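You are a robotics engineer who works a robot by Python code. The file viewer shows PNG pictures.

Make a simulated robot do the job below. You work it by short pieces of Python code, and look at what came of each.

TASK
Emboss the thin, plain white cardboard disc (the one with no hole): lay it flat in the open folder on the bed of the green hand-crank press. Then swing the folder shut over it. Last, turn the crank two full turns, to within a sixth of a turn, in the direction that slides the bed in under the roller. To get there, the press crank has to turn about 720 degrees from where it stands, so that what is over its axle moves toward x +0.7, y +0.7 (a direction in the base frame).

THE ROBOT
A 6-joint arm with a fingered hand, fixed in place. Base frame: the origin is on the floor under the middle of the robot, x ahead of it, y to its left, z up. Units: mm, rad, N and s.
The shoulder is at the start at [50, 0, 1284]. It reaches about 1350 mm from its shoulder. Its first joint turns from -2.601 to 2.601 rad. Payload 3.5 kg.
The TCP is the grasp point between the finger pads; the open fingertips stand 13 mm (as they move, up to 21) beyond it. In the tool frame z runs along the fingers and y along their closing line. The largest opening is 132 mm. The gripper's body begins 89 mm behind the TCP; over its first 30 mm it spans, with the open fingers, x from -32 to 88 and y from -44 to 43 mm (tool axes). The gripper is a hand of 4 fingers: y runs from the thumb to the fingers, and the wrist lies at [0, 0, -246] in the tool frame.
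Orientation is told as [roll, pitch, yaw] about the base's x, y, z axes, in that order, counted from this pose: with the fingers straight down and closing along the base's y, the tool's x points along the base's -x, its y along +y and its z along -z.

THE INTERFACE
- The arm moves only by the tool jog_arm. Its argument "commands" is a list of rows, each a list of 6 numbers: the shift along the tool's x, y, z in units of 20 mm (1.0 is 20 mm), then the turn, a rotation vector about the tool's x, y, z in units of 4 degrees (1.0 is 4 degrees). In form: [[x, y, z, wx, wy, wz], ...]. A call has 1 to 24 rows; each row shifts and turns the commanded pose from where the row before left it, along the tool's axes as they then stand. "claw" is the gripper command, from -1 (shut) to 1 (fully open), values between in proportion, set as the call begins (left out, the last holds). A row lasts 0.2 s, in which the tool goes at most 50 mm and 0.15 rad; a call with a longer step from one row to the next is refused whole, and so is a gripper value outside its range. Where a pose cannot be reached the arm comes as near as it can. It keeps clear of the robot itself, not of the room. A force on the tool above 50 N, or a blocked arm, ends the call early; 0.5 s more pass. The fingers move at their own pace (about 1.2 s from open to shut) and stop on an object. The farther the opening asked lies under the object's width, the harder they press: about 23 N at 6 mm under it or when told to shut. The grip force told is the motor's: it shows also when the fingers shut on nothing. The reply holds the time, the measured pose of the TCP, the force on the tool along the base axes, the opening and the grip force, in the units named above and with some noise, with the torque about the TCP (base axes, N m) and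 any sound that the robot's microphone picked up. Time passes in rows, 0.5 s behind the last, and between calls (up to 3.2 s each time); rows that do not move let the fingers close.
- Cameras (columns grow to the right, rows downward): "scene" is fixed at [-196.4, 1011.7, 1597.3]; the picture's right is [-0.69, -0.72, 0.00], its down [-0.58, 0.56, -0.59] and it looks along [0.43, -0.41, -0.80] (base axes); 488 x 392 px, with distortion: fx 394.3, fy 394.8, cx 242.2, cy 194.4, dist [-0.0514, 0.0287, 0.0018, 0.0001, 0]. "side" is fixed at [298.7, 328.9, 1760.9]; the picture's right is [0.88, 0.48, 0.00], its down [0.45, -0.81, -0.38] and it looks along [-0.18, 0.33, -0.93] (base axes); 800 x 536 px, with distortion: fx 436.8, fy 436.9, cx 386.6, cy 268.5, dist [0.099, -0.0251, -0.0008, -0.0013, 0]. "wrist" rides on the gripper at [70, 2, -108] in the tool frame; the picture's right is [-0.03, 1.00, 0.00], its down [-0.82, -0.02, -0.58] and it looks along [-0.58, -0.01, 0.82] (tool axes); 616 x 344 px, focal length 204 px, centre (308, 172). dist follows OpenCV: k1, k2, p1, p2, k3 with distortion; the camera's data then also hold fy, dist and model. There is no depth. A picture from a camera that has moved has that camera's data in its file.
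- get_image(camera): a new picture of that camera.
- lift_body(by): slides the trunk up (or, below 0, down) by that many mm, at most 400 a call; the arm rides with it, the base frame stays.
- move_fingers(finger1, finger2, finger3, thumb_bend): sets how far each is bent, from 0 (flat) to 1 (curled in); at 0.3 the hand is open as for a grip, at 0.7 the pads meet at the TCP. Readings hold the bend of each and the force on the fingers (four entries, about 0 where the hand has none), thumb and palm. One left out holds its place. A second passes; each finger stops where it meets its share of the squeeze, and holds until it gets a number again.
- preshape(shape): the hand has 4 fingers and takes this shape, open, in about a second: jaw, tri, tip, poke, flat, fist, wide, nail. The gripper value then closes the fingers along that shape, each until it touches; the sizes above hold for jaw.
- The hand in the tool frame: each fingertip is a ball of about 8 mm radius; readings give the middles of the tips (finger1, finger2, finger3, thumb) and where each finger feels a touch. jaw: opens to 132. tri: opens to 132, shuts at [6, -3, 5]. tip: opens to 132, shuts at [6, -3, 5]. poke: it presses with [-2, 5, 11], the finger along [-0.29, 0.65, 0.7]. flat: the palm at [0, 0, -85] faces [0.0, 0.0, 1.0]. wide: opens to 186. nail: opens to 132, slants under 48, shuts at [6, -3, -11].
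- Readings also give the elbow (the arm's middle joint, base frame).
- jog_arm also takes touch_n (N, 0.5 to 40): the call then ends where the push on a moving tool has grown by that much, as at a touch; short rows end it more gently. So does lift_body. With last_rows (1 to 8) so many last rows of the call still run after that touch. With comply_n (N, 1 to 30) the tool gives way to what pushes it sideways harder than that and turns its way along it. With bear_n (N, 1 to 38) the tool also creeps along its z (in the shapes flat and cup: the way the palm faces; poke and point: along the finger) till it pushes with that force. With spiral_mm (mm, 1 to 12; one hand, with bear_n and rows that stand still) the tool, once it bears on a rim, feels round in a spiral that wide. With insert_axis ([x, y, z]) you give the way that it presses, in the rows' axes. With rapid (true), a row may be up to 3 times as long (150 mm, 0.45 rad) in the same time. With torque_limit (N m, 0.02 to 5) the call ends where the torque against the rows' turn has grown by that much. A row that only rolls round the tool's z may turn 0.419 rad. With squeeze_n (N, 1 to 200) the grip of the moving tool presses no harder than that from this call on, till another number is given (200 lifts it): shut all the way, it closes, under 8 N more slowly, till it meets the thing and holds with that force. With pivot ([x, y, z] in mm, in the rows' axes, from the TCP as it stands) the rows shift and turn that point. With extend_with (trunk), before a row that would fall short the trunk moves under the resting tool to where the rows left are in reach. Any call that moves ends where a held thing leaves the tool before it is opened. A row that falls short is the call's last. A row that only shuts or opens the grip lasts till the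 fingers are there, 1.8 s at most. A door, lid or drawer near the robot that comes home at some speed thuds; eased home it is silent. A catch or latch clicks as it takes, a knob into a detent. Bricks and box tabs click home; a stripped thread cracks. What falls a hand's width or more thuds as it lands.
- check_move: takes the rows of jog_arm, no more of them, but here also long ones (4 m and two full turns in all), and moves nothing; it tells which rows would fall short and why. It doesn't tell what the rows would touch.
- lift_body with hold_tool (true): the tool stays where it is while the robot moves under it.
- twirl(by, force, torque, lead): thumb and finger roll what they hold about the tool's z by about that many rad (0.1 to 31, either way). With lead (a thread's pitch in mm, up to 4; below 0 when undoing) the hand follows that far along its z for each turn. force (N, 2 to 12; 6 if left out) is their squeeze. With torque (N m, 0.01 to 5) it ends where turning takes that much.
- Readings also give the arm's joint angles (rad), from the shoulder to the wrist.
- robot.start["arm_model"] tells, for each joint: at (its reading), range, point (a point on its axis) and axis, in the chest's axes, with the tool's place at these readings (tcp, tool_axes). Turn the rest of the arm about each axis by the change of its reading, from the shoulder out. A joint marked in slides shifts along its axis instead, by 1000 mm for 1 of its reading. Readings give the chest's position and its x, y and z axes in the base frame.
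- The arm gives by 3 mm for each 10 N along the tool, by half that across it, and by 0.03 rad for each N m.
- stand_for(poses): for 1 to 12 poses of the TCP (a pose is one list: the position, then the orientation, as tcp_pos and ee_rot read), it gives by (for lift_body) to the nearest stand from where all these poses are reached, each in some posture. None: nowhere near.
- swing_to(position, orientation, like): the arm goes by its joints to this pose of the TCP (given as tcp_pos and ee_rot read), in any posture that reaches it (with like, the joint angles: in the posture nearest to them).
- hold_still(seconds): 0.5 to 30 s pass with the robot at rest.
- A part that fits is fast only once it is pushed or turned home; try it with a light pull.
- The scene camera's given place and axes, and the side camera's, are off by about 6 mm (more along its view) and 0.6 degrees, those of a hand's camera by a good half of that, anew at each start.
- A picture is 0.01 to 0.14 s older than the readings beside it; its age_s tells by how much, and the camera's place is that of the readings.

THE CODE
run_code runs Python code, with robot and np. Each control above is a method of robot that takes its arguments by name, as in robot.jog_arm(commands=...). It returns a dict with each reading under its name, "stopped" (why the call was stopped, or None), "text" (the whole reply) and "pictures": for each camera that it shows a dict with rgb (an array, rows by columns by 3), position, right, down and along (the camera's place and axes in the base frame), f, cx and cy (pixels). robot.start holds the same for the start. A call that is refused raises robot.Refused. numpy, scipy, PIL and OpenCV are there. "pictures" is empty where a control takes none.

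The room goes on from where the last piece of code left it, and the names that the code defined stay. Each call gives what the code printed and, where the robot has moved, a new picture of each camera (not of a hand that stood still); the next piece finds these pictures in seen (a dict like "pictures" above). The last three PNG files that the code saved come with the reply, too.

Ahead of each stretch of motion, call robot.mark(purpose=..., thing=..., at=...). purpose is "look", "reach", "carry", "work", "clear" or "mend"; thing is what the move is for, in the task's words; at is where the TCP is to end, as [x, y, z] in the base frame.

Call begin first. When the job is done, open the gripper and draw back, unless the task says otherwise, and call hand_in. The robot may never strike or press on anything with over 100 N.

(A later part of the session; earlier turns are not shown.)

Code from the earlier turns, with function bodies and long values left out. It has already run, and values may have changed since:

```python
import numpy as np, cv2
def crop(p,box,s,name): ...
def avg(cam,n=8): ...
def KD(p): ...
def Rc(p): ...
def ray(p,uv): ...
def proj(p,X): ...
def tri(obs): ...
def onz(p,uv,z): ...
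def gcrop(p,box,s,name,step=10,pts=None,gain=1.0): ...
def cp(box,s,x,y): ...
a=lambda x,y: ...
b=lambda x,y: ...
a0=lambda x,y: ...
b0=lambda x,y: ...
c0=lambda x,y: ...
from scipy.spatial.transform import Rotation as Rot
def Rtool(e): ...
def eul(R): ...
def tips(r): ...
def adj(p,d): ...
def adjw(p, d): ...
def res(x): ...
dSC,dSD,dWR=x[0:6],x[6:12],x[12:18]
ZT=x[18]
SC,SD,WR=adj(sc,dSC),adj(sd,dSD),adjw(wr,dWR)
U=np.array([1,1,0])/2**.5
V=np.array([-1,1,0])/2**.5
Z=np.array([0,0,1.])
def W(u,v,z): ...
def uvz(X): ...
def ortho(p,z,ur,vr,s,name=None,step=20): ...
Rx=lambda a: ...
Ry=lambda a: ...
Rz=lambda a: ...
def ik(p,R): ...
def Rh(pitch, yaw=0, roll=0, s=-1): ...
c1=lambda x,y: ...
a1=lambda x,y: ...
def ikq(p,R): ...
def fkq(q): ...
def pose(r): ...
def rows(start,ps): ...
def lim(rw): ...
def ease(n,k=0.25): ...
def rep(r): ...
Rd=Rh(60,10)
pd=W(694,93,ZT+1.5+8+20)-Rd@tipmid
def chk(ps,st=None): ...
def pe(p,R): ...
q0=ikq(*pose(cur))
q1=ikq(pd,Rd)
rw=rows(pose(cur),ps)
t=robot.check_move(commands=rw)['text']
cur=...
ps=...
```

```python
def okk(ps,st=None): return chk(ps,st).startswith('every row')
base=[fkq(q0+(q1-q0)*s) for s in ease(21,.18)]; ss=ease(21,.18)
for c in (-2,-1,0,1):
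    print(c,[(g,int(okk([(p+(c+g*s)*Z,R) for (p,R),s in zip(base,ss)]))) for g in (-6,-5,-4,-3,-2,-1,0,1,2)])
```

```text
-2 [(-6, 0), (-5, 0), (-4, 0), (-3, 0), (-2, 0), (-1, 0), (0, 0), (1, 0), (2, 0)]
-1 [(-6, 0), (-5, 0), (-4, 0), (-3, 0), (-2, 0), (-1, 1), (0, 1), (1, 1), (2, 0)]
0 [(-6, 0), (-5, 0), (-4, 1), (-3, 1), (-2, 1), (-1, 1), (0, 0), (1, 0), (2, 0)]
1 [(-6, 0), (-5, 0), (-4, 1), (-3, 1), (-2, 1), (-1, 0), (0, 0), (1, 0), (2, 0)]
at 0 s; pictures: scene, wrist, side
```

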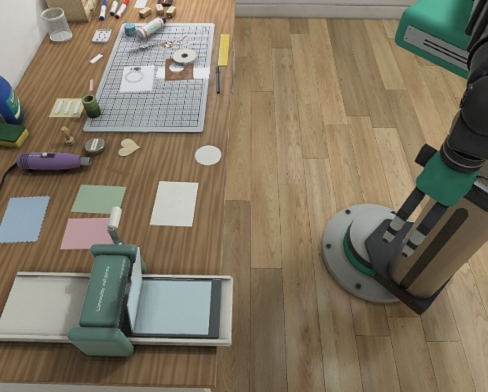

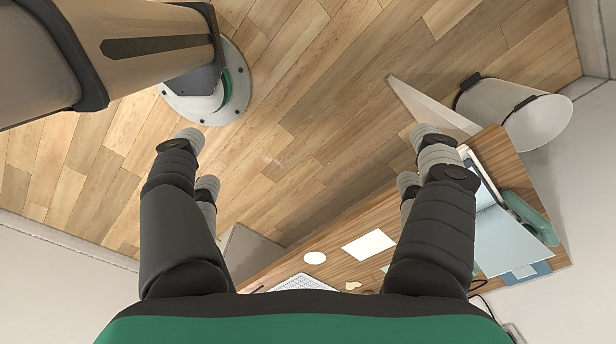

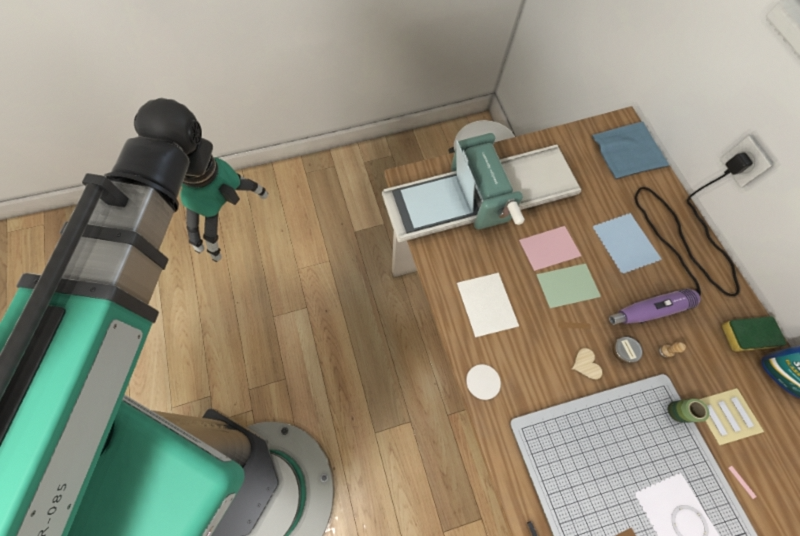

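```python
import re,ast
def chk_tips(rw):
    t=robot.check_move(commands=rw)['text']; l=[x for x in t.split('\n') if x.startswith('fingertips at')][0]
    return np.array(ast.literal_eval(l.split(': ',1)[1]))
def get_cmd(r):
    ax=[];mid=[]
    for i in range(3):
        e=[0.]*6; e[i]=190.; a_=chk_tips([e]); e[i]=-190.; b_=chk_tips([e])
        ax.append((a_-b_).mean(0)/7600); mid.append(((a_+b_)/2).mean(0))
    u_,s_,vt=np.linalg.svd(np.array(ax).T); R=u_@vt
    return np.mean(mid,0)-R@np.mean(r['fingertips'],0),R
import time; t0=time.time()
pc,Rc_=get_cmd(cur); print(time.time()-t0,pc,eul(Rc_),cur['tcp_pos'],cur['ee_rot'],ikq(pc,Rc_))
def band(psf,st,rng=np.arange(-6,6.1,1)):
    return [float(g) for g in rng if okk(psf(g),st)]
qc=ikq(pc,Rc_)
for nm,dq in [('pitch',[0,0,0,0,-1.4,0]),('out',[0,500,0,0,0,0]),('az',[-.8,0,0,0,0,0]),('j6',[0,0,0,0,0,-2.9]),('j4',[0,0,0,-1.5,0,0])]:
    print(nm,band(lambda g:[fkq(qc+(np.array(dq)+[0,0,g,0,0,0])*s) for s in np.linspace(1/22,1,22)],(pc,Rc_)))
```

```text
Traceback (most recent call last):
  File "code13", line 14, in <module>
    pc,Rc_=get_cmd(cur); print(time.time()-t0,pc,eul(Rc_),cur['tcp_pos'],cur['ee_rot'],ikq(pc,Rc_))
           ~~~~~~~^^^^^
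  File "code13", line 9, in get_cmd
    e=[0.]*6; e[i]=190.; a_=chk_tips([e]); e[i]=-190.; b_=chk_tips([e])
                            ~~~~~~~~^^^^^
  File "code13", line 4, in chk_tips
    t=robot.check_move(commands=rw)['text']; l=[x for x in t.split('\n') if x.startswith('fingertips at')][0]
      ~~~~~~~~~~~~~~~~^^^^^^^^^^^^^
Refused: 190.0 is not a number from -75 to 75
at 0 s; pictures: none, as the robot has not moved
```

```python
def get_cmd(r):
    ax=[];mid=[]
    for i in range(3):
        e=[0.]*6; e[i]=74.; a_=chk_tips([e,e]); e=[0.]*6; e[i]=-74.; b_=chk_tips([e,e])
        ax.append((a_-b_).mean(0)/(4*74*20)); mid.append(((a_+b_)/2).mean(0))
    u_,s_,vt=np.linalg.svd(np.array(ax).T); R=u_@vt
    return np.mean(mid,0)-R@np.mean(r['fingertips'],0),R
t0=time.time()
pc,Rc_=get_cmd(cur); print(time.time()-t0,pc,eul(Rc_),cur['tcp_pos'],cur['ee_rot'],ikq(pc,Rc_))
def band(psf,st,rng=np.arange(-6,6.1,1)):
    return [float(g) for g in rng if okk(psf(g),st)]
qc=ikq(pc,Rc_)
for nm,dq in [('pitch',[0,0,0,0,-1.4,0]),('out',[0,500,0,0,0,0]),('az',[-.8,0,0,0,0,0]),('j6',[0,0,0,0,0,-2.9]),('j4',[0,0,0,-1.5,0,0])]:
    print(nm,band(lambda g:[fkq(qc+(np.array(dq)+[0,0,g,0,0,0])*s) for s in np.linspace(1/22,1,22)],(pc,Rc_)))
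print(time.time()-t0)
```

```text
9.4178307056427 [-140.41938958  539.98776984 1037.78331787] [ 0.00240435 -0.00056083  0.01009191] [-141.1, 539.2, 1038.6] [0.0, 0.0, 0.009] [ 1.91038089e+00  5.72062941e+02  1.28408257e+03 -1.30867300e-03
  1.56870645e+00  3.29489672e-01]
pitch [-4.0, -3.0, -2.0, -1.0, 0.0, 1.0]
out [-4.0, -3.0, -2.0, -1.0]
az [-2.0, -1.0]
j6 [-3.0, -2.0, -1.0, 0.0, 1.0]
j4 [-4.0, -3.0, -2.0, -1.0, 0.0, 1.0, 2.0]
35.152726888656616
at 0 s; pictures: scene, wrist, side
```

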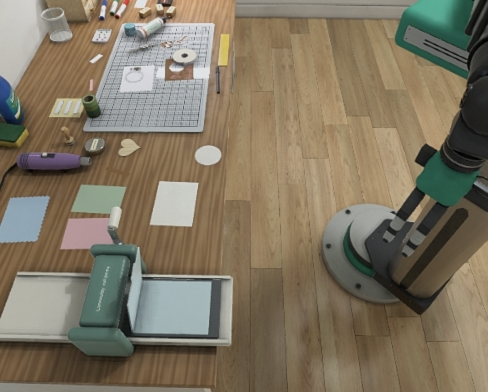

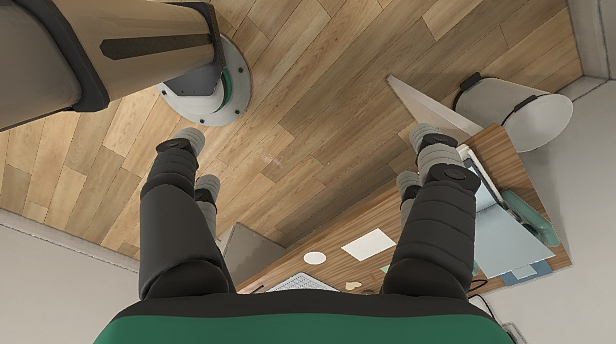

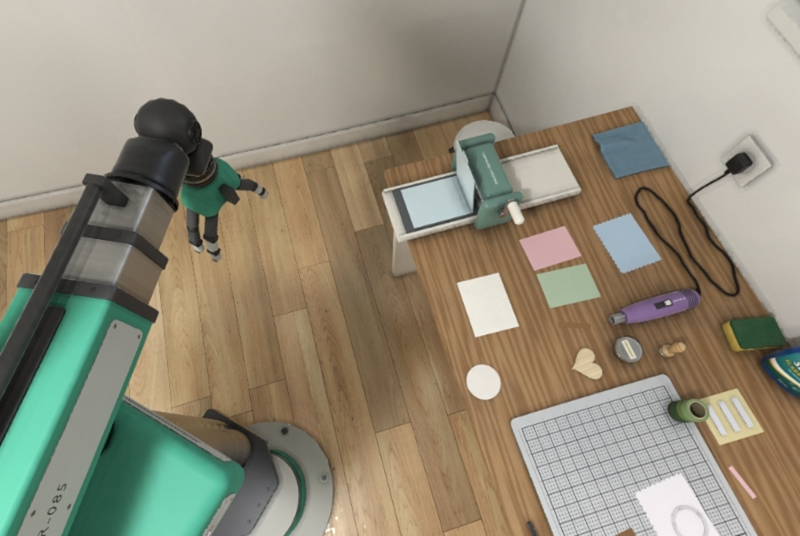

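```python
def fit(ps,st,rng=np.arange(-4,4.1,1.),quiet=False):
    n=len(ps); w=np.minimum(1,(np.arange(n)+1)/max(1,n*0.4))
    f=lambda g:[(p+g*k*Z,R) for (p,R),k in zip(ps,w)]
    b_=band(f,st,rng)
    if not quiet: print('band',b_)
    if not b_: print(chk(ps,st)); return None
    g=(b_[0]+b_[-1])/2
    if not okk(f(g),st): g=b_[len(b_)//2]
    return f(g)
q1[2]=qc[2]
ps=fit([fkq(qc+(q1-qc)*s) for s in ease(21,.18)],(pc,Rc_))
rw=rows((pc,Rc_),ps); print(lim(rw))
robot.mark(purpose="reach",thing="white cardboard disc",at=[float(x) for x in pd])
cur=robot.jog_arm(commands=rw,claw=1); rep(cur); print(ikq(*pose(cur)),q1)
p,R=pose(cur)
if np.linalg.norm(p-ps[-1][0])<6:
    cur=robot.lift_body(by=float(pd[2]-p[2])); rep(cur); print(cur['text'])
```

```text
band [-1.0]
max step 29.1 mm 0.129 rad, 21 rows
t 2.8 stopped: None | uvz [ 451.8  376.7 1042.8] z-axis [ 0.194  0.055 -0.979] x-axis [-0.98  -0.031 -0.196] | F uvz [ 0.3 -0.7 -0.7] open 132.0 grip 0.2 ff [0.0, 0.0, 0.0, 0.0, 0.0, 0.0]
 tips tool [[18.3, 74.3, 4.8], [-18.5, 73.1, 5.3], [-17.7, -73.5, 4.9], [17.9, -73.9, 5.3]] 
 tips uvz [[431.8, 450.6, 1038.1], [468.0, 450.6, 1044.7], [473.2, 304.2, 1037.9], [438.4, 302.7, 1030.6]] bend [0.3, 0.3, 0.3, 0.3]
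  out of reach, approached as far as the arm can: row 9 (row 9: the arm can't take that pose from this posture; short by 19.0 mm and 0.087 rad)
[ 1.60959206e+00  5.42945923e+02  1.28404620e+03 -1.06634843e-01
  1.39781730e+00 -7.73796132e-01] [ 1.11483346e+00  4.98603615e+02  1.28408257e+03 -2.71901017e-01
  1.11760180e+00 -2.57457159e+00]
at 3 s; pictures: scene, wrist, side
```

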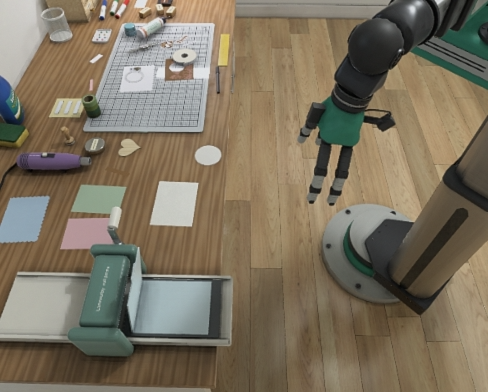

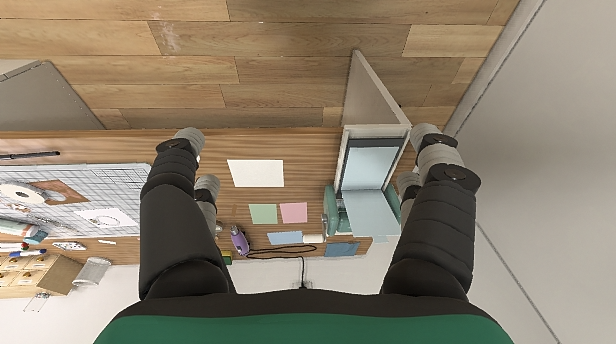

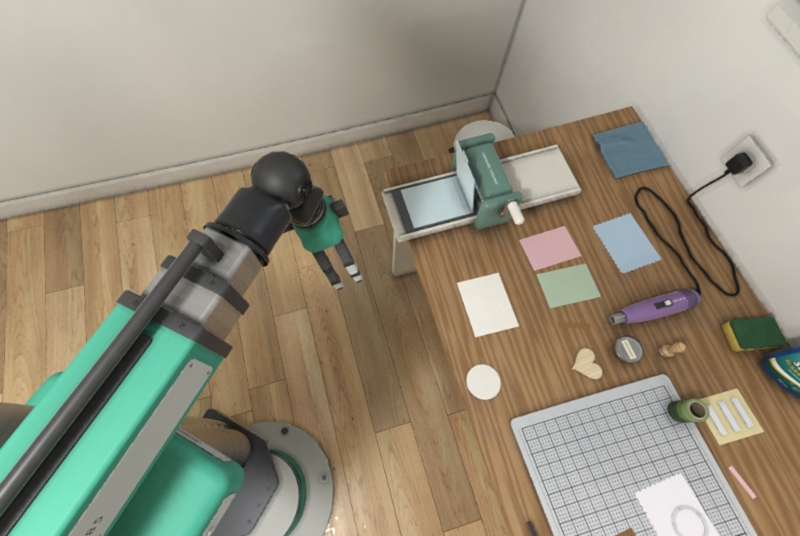

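```python
mid1=cur; Pm={c:avg(c,6) for c in ['scene','side','wrist']}
print(cur['text'])
for i in range(2):
    pc,Rc_=get_cmd(cur); qc=ikq(pc,Rc_); print(pc,eul(Rc_),qc)
print(ikq(*pose(cur)))
st=(pc,Rc_)
print('pure z',band(lambda g:[(pc+g*Z,Rc_)],st,np.arange(-4,4.1,.5)))
print('pure z slow',band(lambda g:[(pc+g*Z*s,Rc_) for s in np.linspace(.1,1,10)],st,np.arange(-4,4.1,.5)))
for f in (.1,.25,.5,.75,1):
    n=max(2,int(16*f)); qq=q1.copy(); qq[2]=qc[2]
    print(f,band(lambda g:[fkq(qc+(qq-qc)*f*s+np.array([0,0,g*s,0,0,0])) for s in np.linspace(1/n,1,n)],st,np.arange(-5,5.1,.5)))
```

```text
clock: 2.8
tcp_pos: [53.1, 585.9, 1042.8]
ee_rot: [0.049, -0.197, 0.817]
force: [0.7, -0.3, -0.7]
wrist_torque: [0.01, -0.01, 0.02]
opening: 132.0
gripper_force: 0.2
shape: jaw
bend: [0.3, 0.3, 0.3, 0.3]
finger forces: [0.0, 0.0, 0.0, 0.0, 0.0, 0.0]
fingertips: [[18.3, 74.3, 4.8], [-18.5, 73.1, 5.3], [-17.7, -73.5, 4.9], [17.9, -73.9, 5.3]]
joint angles: [-1.609, 0.0, 0.031, 0.031, -0.108, -1.398, -0.773]
elbow: [33.2, 445.6, 1284.4]
out of reach, approached as far as the arm can: row 9 (row 9: the arm can't take that pose from this posture; short by 19.0 mm and 0.087 rad)
joints allow a turn about the tool's z of: [3.665, -2.094]
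trunk travel left (down, up): [-949.0, 21.0]
chest position: [0.1, -0.3, 1285.2]
chest axes: [[1.0, 0.0, -0.0001], [0.0, 1.0, 0.0], [0.0001, 0.0, 1.0]]
[  54.09291977  588.11014985 1044.97225163] [ 0.04925935 -0.19553483  0.81859971] [ 1.60694679e+00  5.45280188e+02  1.28628567e+03 -1.04653480e-01
  1.39820959e+00 -7.78223277e-01]
[  54.09291977  588.11014985 1044.97225163] [ 0.04925935 -0.19553483  0.81859971] [ 1.60694679e+00  5.45280188e+02  1.28628567e+03 -1.04653480e-01
  1.39820959e+00 -7.78223277e-01]
[ 1.60959206e+00  5.42945923e+02  1.28404620e+03 -1.06634843e-01
  1.39781730e+00 -7.73796132e-01]
pure z [-3.5, -3.0, -2.5, -2.0, -1.5, -1.0, -0.5, 0.0, 0.5, 1.0, 1.5, 2.0]
pure z slow [-4.0, -3.5, -3.0, -2.5, -2.0, -1.5, -1.0, -0.5, 0.0, 0.5, 1.0, 1.5, 2.0, 2.5, 3.0, 3.5, 4.0]
0.1 [-4.0, -3.5, -3.0, -2.5, -2.0, -1.5, -1.0, -0.5, 0.0, 0.5]
0.25 [-4.0, -3.5, -3.0, -2.5, -2.0, -1.5, -1.0, -0.5, 0.0, 0.5, 1.0]
0.5 [-4.0, -3.5, -3.0, -2.5, -2.0, -1.5, -1.0, -0.5, 0.0, 0.5]
0.75 [-4.5, -4.0, -3.5, -3.0, -2.5, -2.0, -1.5, -1.0, -0.5, 0.0, 0.5]
1 [-5.0, -4.5, -4.0, -3.5, -3.0, -2.5, -2.0]
at 3 s; pictures: scene, wrist, side
```

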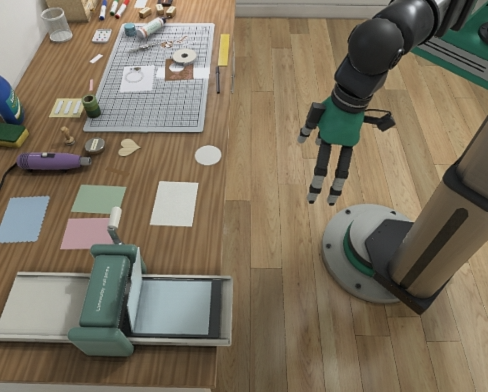

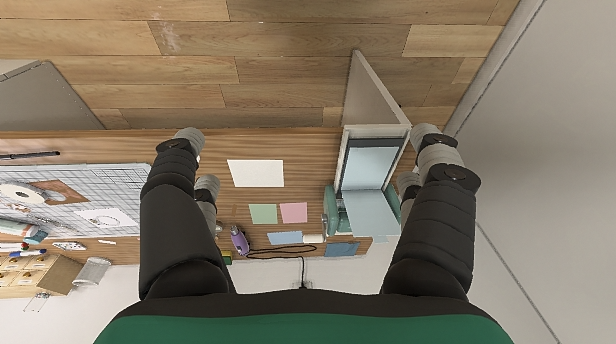

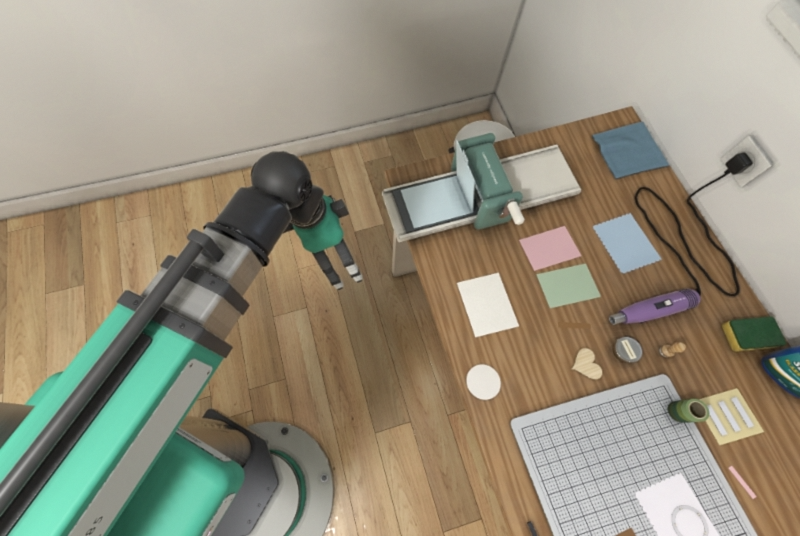

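```python
def fit(ps,st,knots=3,rng=np.arange(-5,5.1,1.),quiet=False):
    n=len(ps); ks=sorted(set([min(n,2)]+[int(round(n*(i+1)/knots)) for i in range(knots)])); xs=[0];gs=[0.];info=[]
    for k in ks:
        def f(g,k=k):
            o=np.interp(np.arange(1,k+1),xs+[k],gs+[gs[-1]+g])
            out=[(p+e*Z,R) for (p,R),e in zip(ps[:k],o)]
            j=k-1
            while j>0 and np.linalg.norm(out[j][0]-out[-1][0])+200*np.linalg.norm(Rot.from_matrix(out[j][1].T@out[-1][1]).as_rotvec())<14: j-=1
            back=(ps[j][0]+o[-1]*Z,ps[j][1]) if j<k-1 and np.linalg.norm(out[j][0]-out[-1][0])>8 else (st[0]*0+out[-1][0]+14*U,out[-1][1])
            return (out+[back]) if k<24 else out
        b_=band(f,st,rng); info.append((k,b_[:1]+b_[-1:]))
        g=(b_[0]+b_[-1])/2 if b_ else 0
        xs.append(k); gs.append(gs[-1]+g)
    o=np.interp(np.arange(1,n+1),xs,gs); out=[(p+e*Z,R) for (p,R),e in zip(ps,o)]
    if not quiet: print('bands',info,'offsets',gs,chk(out,st))
    return out
qq=q1.copy(); qq[2]=qc[2]
ps=fit([fkq(qc+(qq-qc)*s) for s in ease(15,.18)],st)
rw=rows(st,ps); print(lim(rw))
```

```text
bands [(2, [-3.0, 0.0]), (5, [-1.0, 3.0]), (10, [-3.0, 1.0]), (15, [-4.0, -1.0])] offsets [0.0, -1.5, -0.5, -1.5, -4.0] every row is in reach
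max step 25.2 mm 0.112 rad, 15 rows
at 3 s; pictures: scene, wrist, side
```

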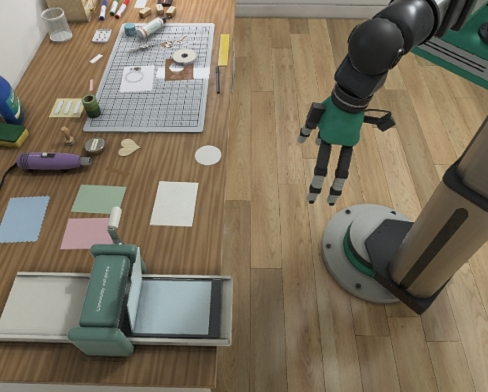

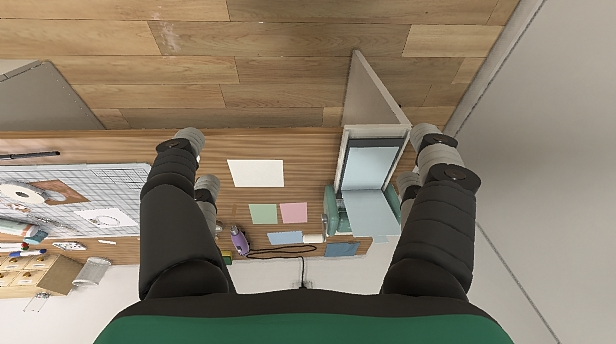

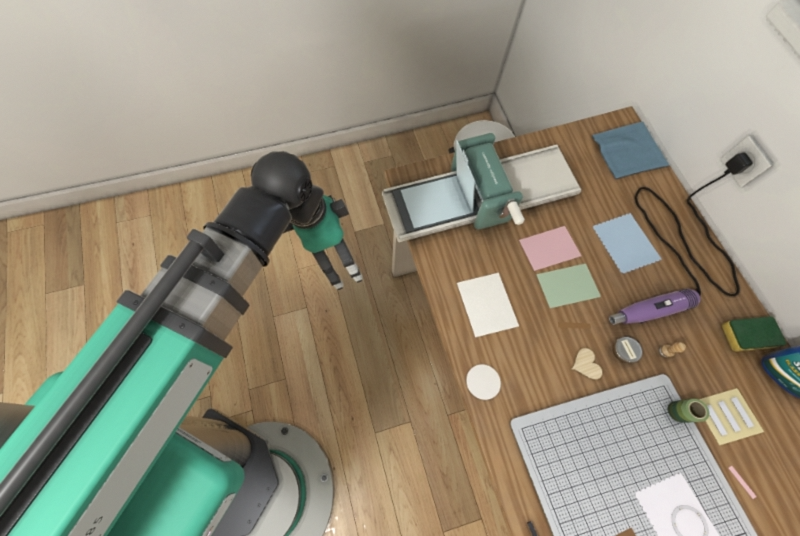

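```python
robot.mark(purpose="reach",thing="white cardboard disc",at=[float(x) for x in pd])
cur=robot.jog_arm(commands=rw,claw=1); rep(cur); print(ikq(*pose(cur)),q1, ikq(*ps[-1]))
p,R=pose(cur)
if np.linalg.norm(p-ps[-1][0])<7:
    print('cmd',ikq(*get_cmd(cur)))
    cur=robot.lift_body(by=float(pd[2]-p[2])); rep(cur); print(cur['text'])
```

```text
t 4.5 stopped: None | uvz [ 545.6  277.3 1052.5] z-axis [ 0.326  0.029 -0.945] x-axis [-0.781 -0.556 -0.286] | F uvz [ 0.4 -0.1 -0.5] open 132.0 grip 0.0 ff [0.0, 0.1, 0.0, 0.0, 0.0, 0.1]
 tips tool [[18.3, 74.3, 4.8], [-18.5, 73.1, 5.3], [-17.7, -73.5, 4.9], [17.9, -73.9, 5.3]] 
 tips uvz [[493.2, 329.0, 1031.0], [522.8, 348.5, 1041.2], [600.2, 226.2, 1064.6], [572.8, 206.1, 1054.1]] bend [0.3, 0.3, 0.3, 0.3]
  out of reach, approached as far as the arm can: row 7 (row 7: the arm can't take that pose from this posture; short by 17.0 mm and 0.07 rad)
[ 1.40314027e+00  5.27556098e+02  1.28527111e+03 -1.72847493e-01
  1.28474689e+00 -1.52241230e+00] [ 1.11483346e+00  4.98603615e+02  1.28408257e+03 -2.71901017e-01
  1.11760180e+00 -2.57457159e+00] [ 1.11483346e+00  4.98603615e+02  1.28228567e+03 -2.71901017e-01
  1.11760180e+00 -2.57457159e+00]
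at 5 s; pictures: scene, wrist, side
```

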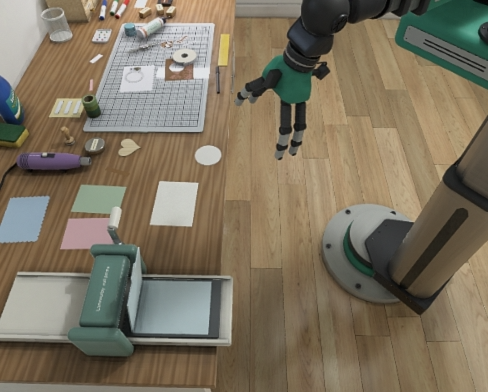

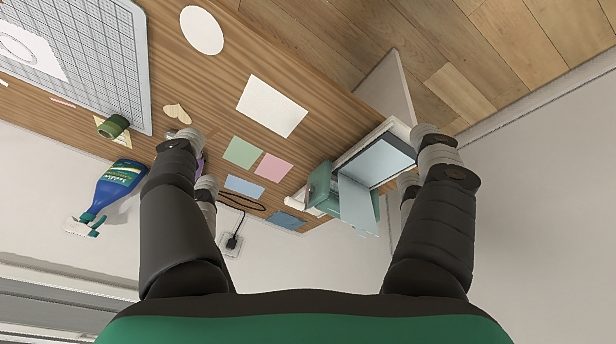

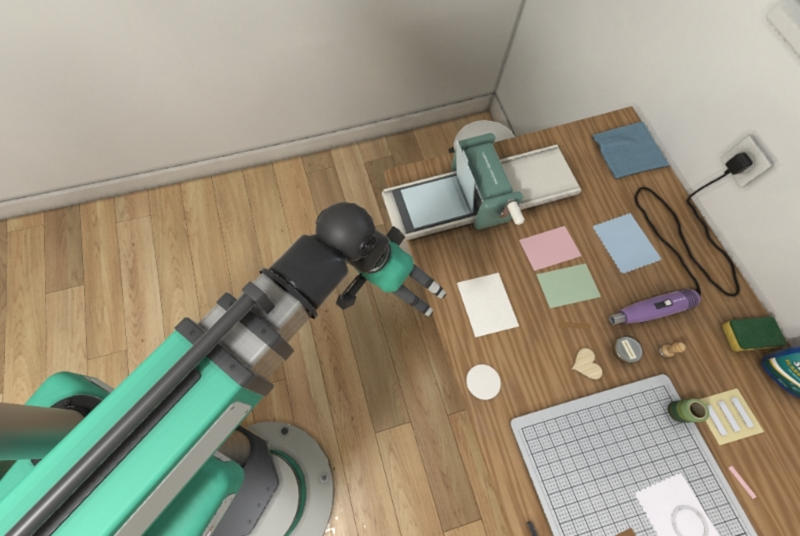

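```python
mid2=cur; Pm2={c:avg(c,6) for c in ['scene','side','wrist']}
print(cur['text'])
np.set_printoptions(suppress=True,precision=4,linewidth=160)
for p_,R_ in ps[4:8]: print('plan',ikq(p_,R_))
pc2,Rc2=get_cmd(cur); qc2=ikq(pc2,Rc2); print('cmd ',qc2,pc2,eul(Rc2)); print('meas',ikq(*pose(cur)))
st2=(pc2,Rc2)
print('pure z',band(lambda g:[(pc2+g*Z,Rc2),(pc2+g*Z+15*U,Rc2)],st2,np.arange(-5,5.1,.5)))
print(chk_tips([[0,0,0,0,0,0]]), tips(cur))
```

```text
clock: 4.5
tcp_pos: [189.7, 581.9, 1052.5]
ee_rot: [-0.166, -0.29, 1.404]
force: [0.3, 0.2, -0.5]
wrist_torque: [-0.01, 0.03, 0.0]
opening: 132.0
gripper_force: 0.0
shape: jaw
bend: [0.3, 0.3, 0.3, 0.3]
finger forces: [0.0, 0.1, 0.0, 0.0, 0.0, 0.1]
fingertips: [[18.3, 74.3, 4.8], [-18.5, 73.1, 5.3], [-17.7, -73.5, 4.9], [17.9, -73.9, 5.3]]
joint angles: [-1.403, 0.0, 0.024, 0.024, -0.173, -1.286, -1.522]
elbow: [118.6, 423.3, 1283.8]
out of reach, approached as far as the arm can: row 7 (row 7: the arm can't take that pose from this posture; short by 17.0 mm and 0.07 rad)
joints allow a turn about the tool's z of: [4.538, -1.396]
trunk travel left (down, up): [-949.0, 21.0]
chest position: [-0.1, -0.2, 1285.6]
chest axes: [[1.0, 0.0, 0.0], [0.0, 1.0, -0.0001], [0.0, 0.0001, 1.0]]
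plan [   1.4549  530.855  1285.7857   -0.1563    1.3115   -1.3334]
plan [   1.4173  527.2897 1285.5857   -0.1691    1.2901   -1.4706]
plan [   1.3797  523.7245 1285.3857   -0.1819    1.2686   -1.6078]
plan [   1.3421  520.1593 1285.1857   -0.1947    1.2472   -1.745 ]
cmd  [   1.4047  524.9423 1282.2844   -0.1749    1.2814   -1.5163] [ 188.9256  580.2532 1049.8313] [-0.1664 -0.2943  1.4005]
meas [   1.4031  527.5561 1285.2711   -0.1728    1.2847   -1.5224]
pure z [-2.5, -2.0, -1.5, -1.0, -0.5, 0.0, 0.5, 1.0, 1.5, 2.0, 2.5, 3.0]
[[ 116.  580. 1028.]
 [ 122.  614. 1039.]
 [ 264.  583. 1062.]
 [ 258.  549. 1052.]] [[ 116.1167  581.4387 1030.9661]
 [ 123.2338  616.0856 1041.2067]
 [ 264.4508  584.3941 1064.5684]
 [ 259.2569  550.7702 1054.0738]]
at 5 s; pictures: scene, wrist, side
```

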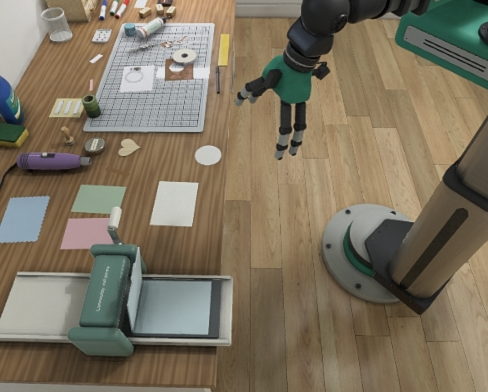

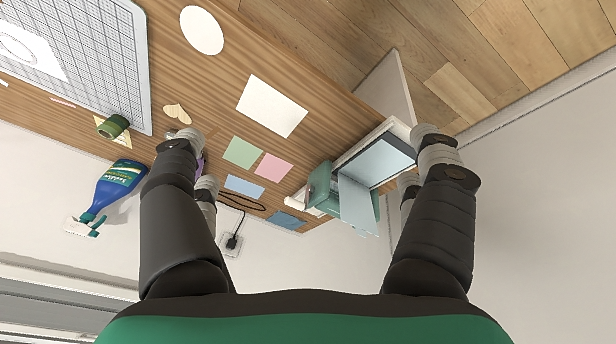

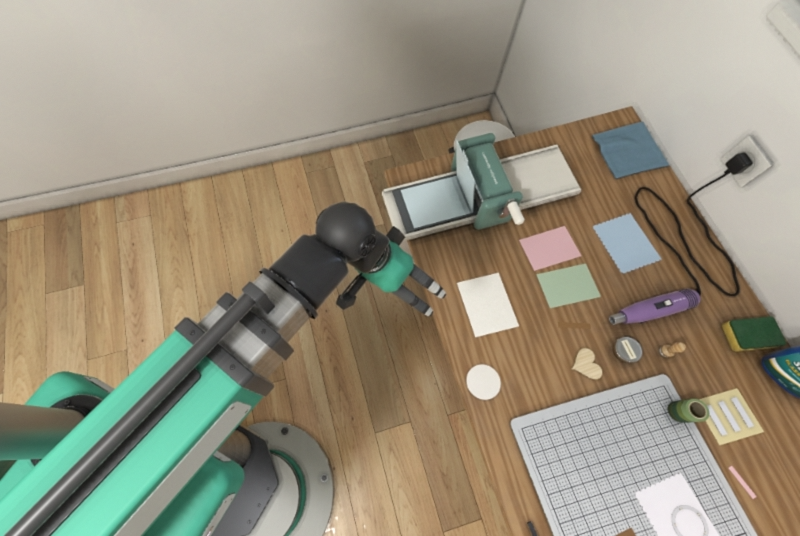

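```python
def edges(f,st,c=0.):
    # upper and lower end of the passing band, by bisection
    g0=None
    for g in (0,-1.5,1.5,-3,3,-4.5,4.5):
        if okk(f(c+g),st): g0=c+g; break
    if g0 is None: return None
    out=[]
    for sg in (-1,1):
        lo,hi=0,8.
        for i in range(5):
            m_=(lo+hi)/2
            if okk(f(g0+sg*m_),st): lo=m_
            else: hi=m_
        out.append(g0+sg*(lo+hi)/2)
    return out
t0=time.time()
for k in (1,2,4,7,10,15):
    f=lambda g:[(pc2+15*U*((i+1)%2),Rc2) for i in range(k-1)]+[(pc2+15*U*(k%2)+g*Z,Rc2),(pc2+15*U*((k+1)%2)+g*Z,Rc2)]
    print('to and fro',k,edges(f,st2))
for k in (1,2,4,6,8,10,13,16):
    f=lambda g:[(pc2+25*U*(i+1),Rc2) for i in range(k-1)]+[(pc2+25*U*k+g*Z,Rc2),(pc2+25*U*k-12*U+g*Z,Rc2)]
    print('straight',k,edges(f,st2))
print(time.time()-t0)
```

```text
to and fro 1 [-2.125, 2.875]
to and fro 2 [-1.375, 3.125]
to and fro 4 [-0.375, 4.125]
to and fro 7 [-0.375, 4.625]
to and fro 10 [-0.625, 4.625]
to and fro 15 [-1.875, 2.625]
straight 1 [-2.375, 2.625]
straight 2 [-1.625, 2.875]
straight 4 [-0.375, 4.125]
straight 6 [-0.125, 5.125]
straight 8 [-0.375, 4.625]
straight 10 [-0.625, 4.625]
straight 13 [-1.625, 2.875]
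straight 16 [-3.125, 1.625]
44.542025089263916
at 5 s; pictures: scene, wrist, side
```

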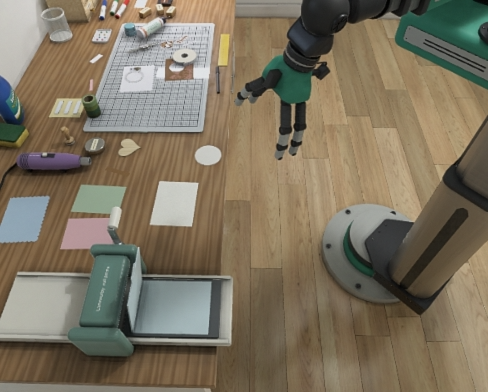

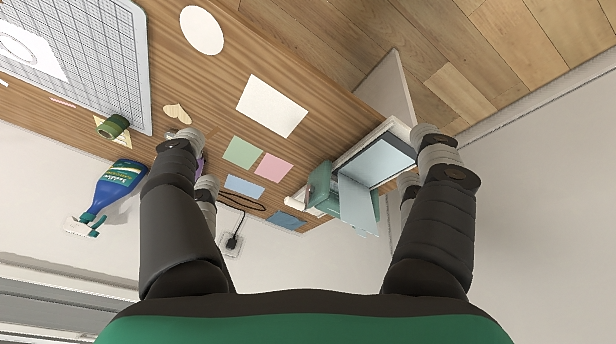

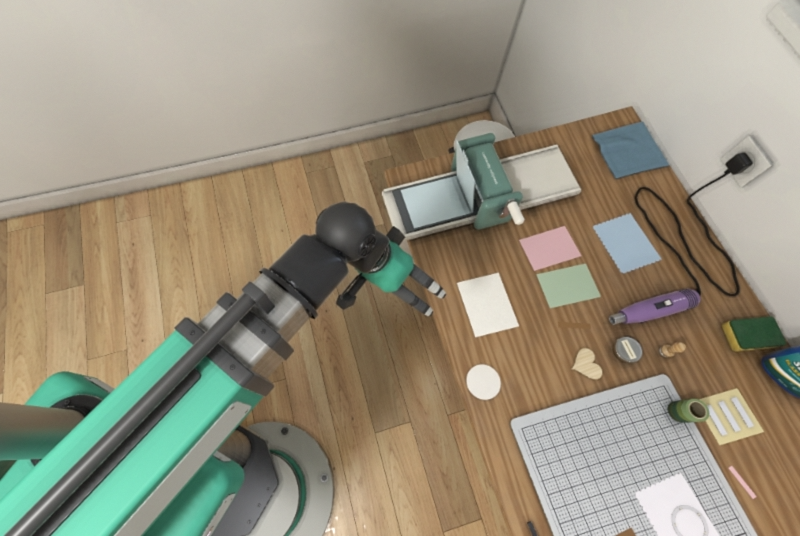

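```python
for stp in (0,1,3,6,10):
    o=[]
    for k in (4,7,15):
        f=lambda g:[(pc2+stp*U*(i+1),Rc2) for i in range(k-1)]+[(pc2+stp*U*k+g*Z+12*V,Rc2)]
        e_=edges(f,st2); o.append((k,e_,None if e_ is None else sum(e_)/2))
    print(stp,o)
for stp in (0,1,3,6,10,25):
    print(stp,(chk_tips(rows(st2,[(pc2+stp*U*(i+1),Rc2) for i in range(7)])).mean(0)-7*stp*U).round(1))
```

```text
0 [(4, [-2.125, 3.125], 0.5), (7, [-2.125, 3.375], 0.625), (15, [-2.375, 3.125], 0.375)]
1 [(4, [-1.375, 3.875], 1.25), (7, [-0.875, 4.375], 1.75), (15, [-1.875, 3.375], 0.75)]
3 [(4, [-1.125, 4.125], 1.5), (7, [-0.375, 4.875], 2.25), (15, [-1.375, 4.125], 1.375)]
6 [(4, [-1.375, 4.125], 1.375), (7, [-0.375, 4.875], 2.25), (15, [-1.375, 3.875], 1.25)]
10 [(4, [-1.375, 4.125], 1.375), (7, [-0.375, 4.875], 2.25), (15, [-1.625, 3.625], 1.0)]
0 [ 190.   581.5 1045.2]
1 [ 189.8  582.1 1045.2]
3 [ 190.2  581.2 1044.8]
6 [ 190.3  581.6 1044.8]
10 [ 190.   581.5 1044.8]
25 [ 189.8  581.3 1045.2]
at 5 s; pictures: scene, wrist, side
```

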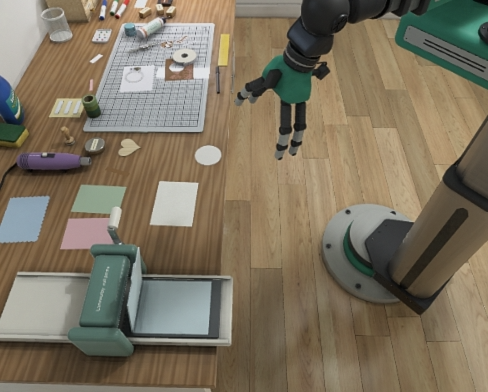

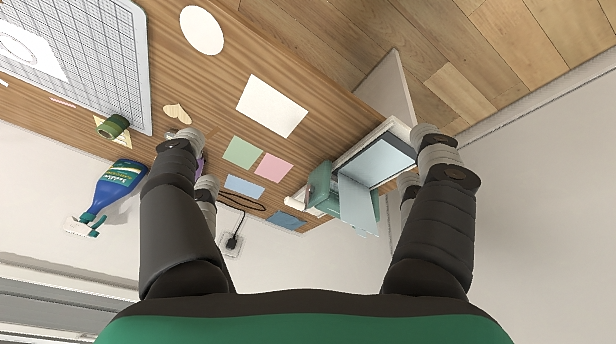

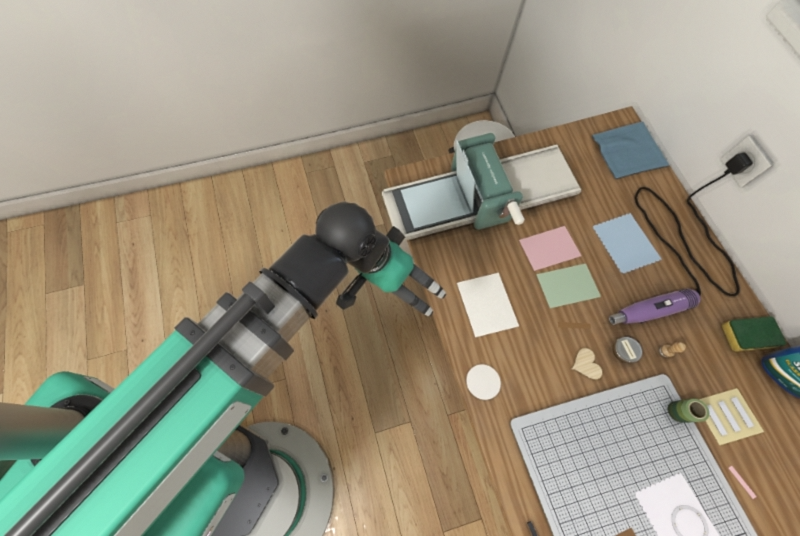

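```python
LOG=[]
def zplane(r): return r['chest position'][2]-0.3
def go(ps,rho=0.85,tries=6,**kw):
    """follow nominal poses ps; start from the commanded pose, fade out its present offset; resume after a short row"""
    global cur
    ps=list(ps)
    for t in range(tries):
        pc,Rc_=get_cmd(cur); pm,Rm=pose(cur)
        ep=np.clip(pm-pc,-3.5,3.5); er=np.clip(Rot.from_matrix(Rm@Rc_.T).as_rotvec(),-.012,.012)
        part=ps[:24]
        tg=[(p-ep*rho**(k+1),Rot.from_rotvec(-er*rho**(k+1)).as_matrix()@R) for k,(p,R) in enumerate(part)]
        rw=rows((pc,Rc_),tg); cur=robot.jog_arm(commands=rw,**kw); LOG.append(cur)
        m_=re.search(r'approached as far as the arm can: row (\d+)',cur['text'])
        print('  call:',lim(rw),'e0',ep.round(1),'| short at',m_.group(1) if m_ else None,'| stopped',cur['stopped'],'| F',uvz(cur['force']).round(1))
        if cur['stopped']: return False
        if m_:
            k=int(m_.group(1))-1; ps=ps[k:]
        else:
            ps=ps[24:]
            if not ps: return True
        kw.pop('claw',None)
    return False
qa=ikq(*pose(cur)); qa[2]=zplane(cur); qq=q1.copy(); qq[2]=qa[2]
robot.mark(purpose="reach",thing="white cardboard disc",at=[float(x) for x in pd])
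ok=go([fkq(qa+(qq-qa)*s) for s in ease(9,.18)]); rep(cur)
if ok:
    p,R=pose(cur); cur=robot.lift_body(by=float(pd[2]-p[2])); rep(cur); print(cur['text'])
```

```text
call: max step 24.5 mm 0.109 rad, 9 rows e0 [0.8 1.6 2.7] | short at None | stopped None | F [0.3 0.1 0.2]
t 6.7 stopped: None | uvz [ 631.2  103.6 1070.2] z-axis [ 0.494 -0.087 -0.865] x-axis [-0.167 -0.986  0.004] | F uvz [0.3 0.1 0.2] open 132.0 grip 0.1 ff [0.0, 0.0, 0.0, 0.1, 0.0, 0.0]
 tips tool [[18.3, 74.3, 4.8], [-18.5, 73.1, 5.3], [-17.7, -73.5, 4.9], [17.9, -73.9, 5.3]] 
 tips uvz [[567.2, 95.7, 1028.8], [574.6, 131.8, 1028.8], [699.3, 110.1, 1102.8], [693.9, 74.9, 1102.8]] bend [0.3, 0.3, 0.3, 0.3]
t 10.8 stopped: None | uvz [630.3 104.4 750.5] z-axis [ 0.496 -0.089 -0.864] x-axis [-0.172 -0.985  0.003] | F uvz [-0.3  0.7 -0.7] open 132.0 grip 0.1 ff [0.0, 0.0, 0.0, 0.0, 0.1, 0.1]
 tips tool [[18.3, 74.3, 4.8], [-18.5, 73.1, 5.3], [-17.7, -73.5, 4.9], [17.9, -73.9, 5.3]] 
 tips uvz [[566.3, 96.9, 709.0], [573.9, 132.9, 709.0], [698.4, 110.5, 783.2], [692.8, 75.4, 783.2]] bend [0.3, 0.3, 0.3, 0.3]
clock: 10.8
tcp_pos: [371.9, 519.5, 750.5]
ee_rot: [-0.528, 0.003, 2.183]
force: [-0.7, 0.3, -0.7]
wrist_torque: [-0.01, 0.01, -0.02]
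opening: 132.0
gripper_force: 0.1
shape: jaw
bend: [0.3, 0.3, 0.3, 0.3]
finger forces: [0.0, 0.0, 0.0, 0.0, 0.1, 0.1]
fingertips: [[18.3, 74.3, 4.8], [-18.5, 73.1, 5.3], [-17.7, -73.5, 4.9], [17.9, -73.9, 5.3]]
joint angles: [-1.114, 0.0, 0.01, 0.01, -0.276, -1.115, -2.576]
elbow: [223.1, 356.4, 963.0]
trunk travel left (down, up): [-628.0, 342.0]
chest position: [0.4, -0.1, 963.8]
chest axes: [[1.0, 0.0, 0.0], [0.0, 1.0, 0.0], [0.0, 0.0, 1.0]]
at 11 s; pictures: scene, wrist, side
```

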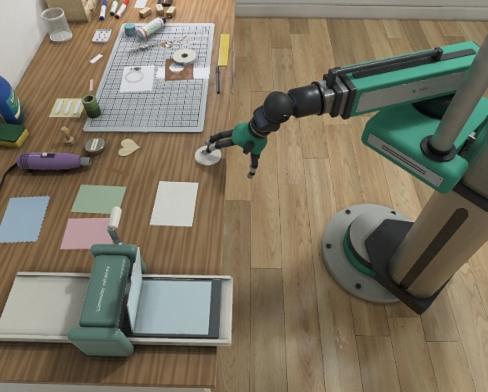

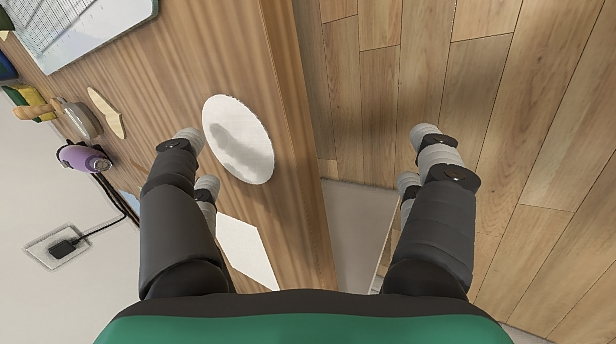

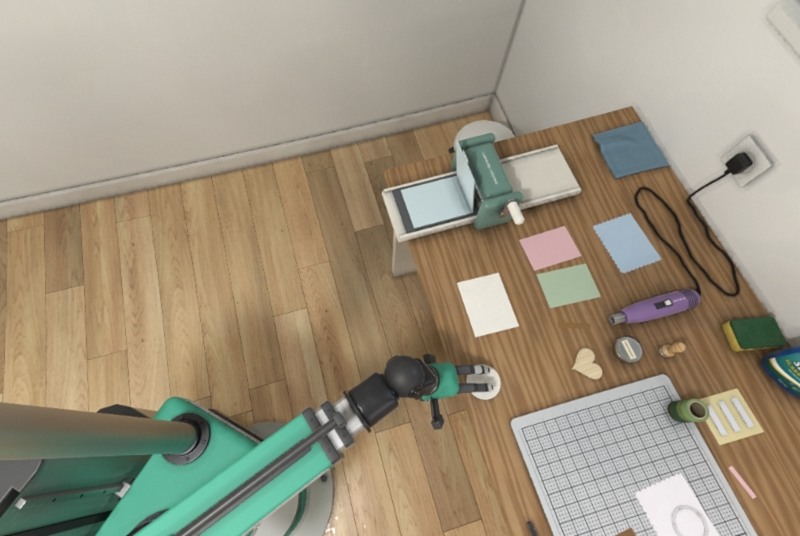

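```python
P3={c:avg(c,6) for c in ['scene','side','wrist']}; r3=cur
w3=adjw(P3['wrist'],dWR)
gcrop(w3,(140,60,350,260),6,'a.png')
ortho(w3,ZT+1,(600,750),(30,180),6,'b.png',10)
gcrop(adj(P3['side'],dSD),(410,340,520,440),10,'c.png',pts=proj(SD,tips(cur)),gain=1.2)
print(P3['wrist']['position'],pose(cur)[0]+pose(cur)[1]@[70,2,-108])
```

```text
[366.3 430.6 843.1] [366.0247 430.1786 842.9941]
at 11 s; pictures: a.png, b.png, c.png
```

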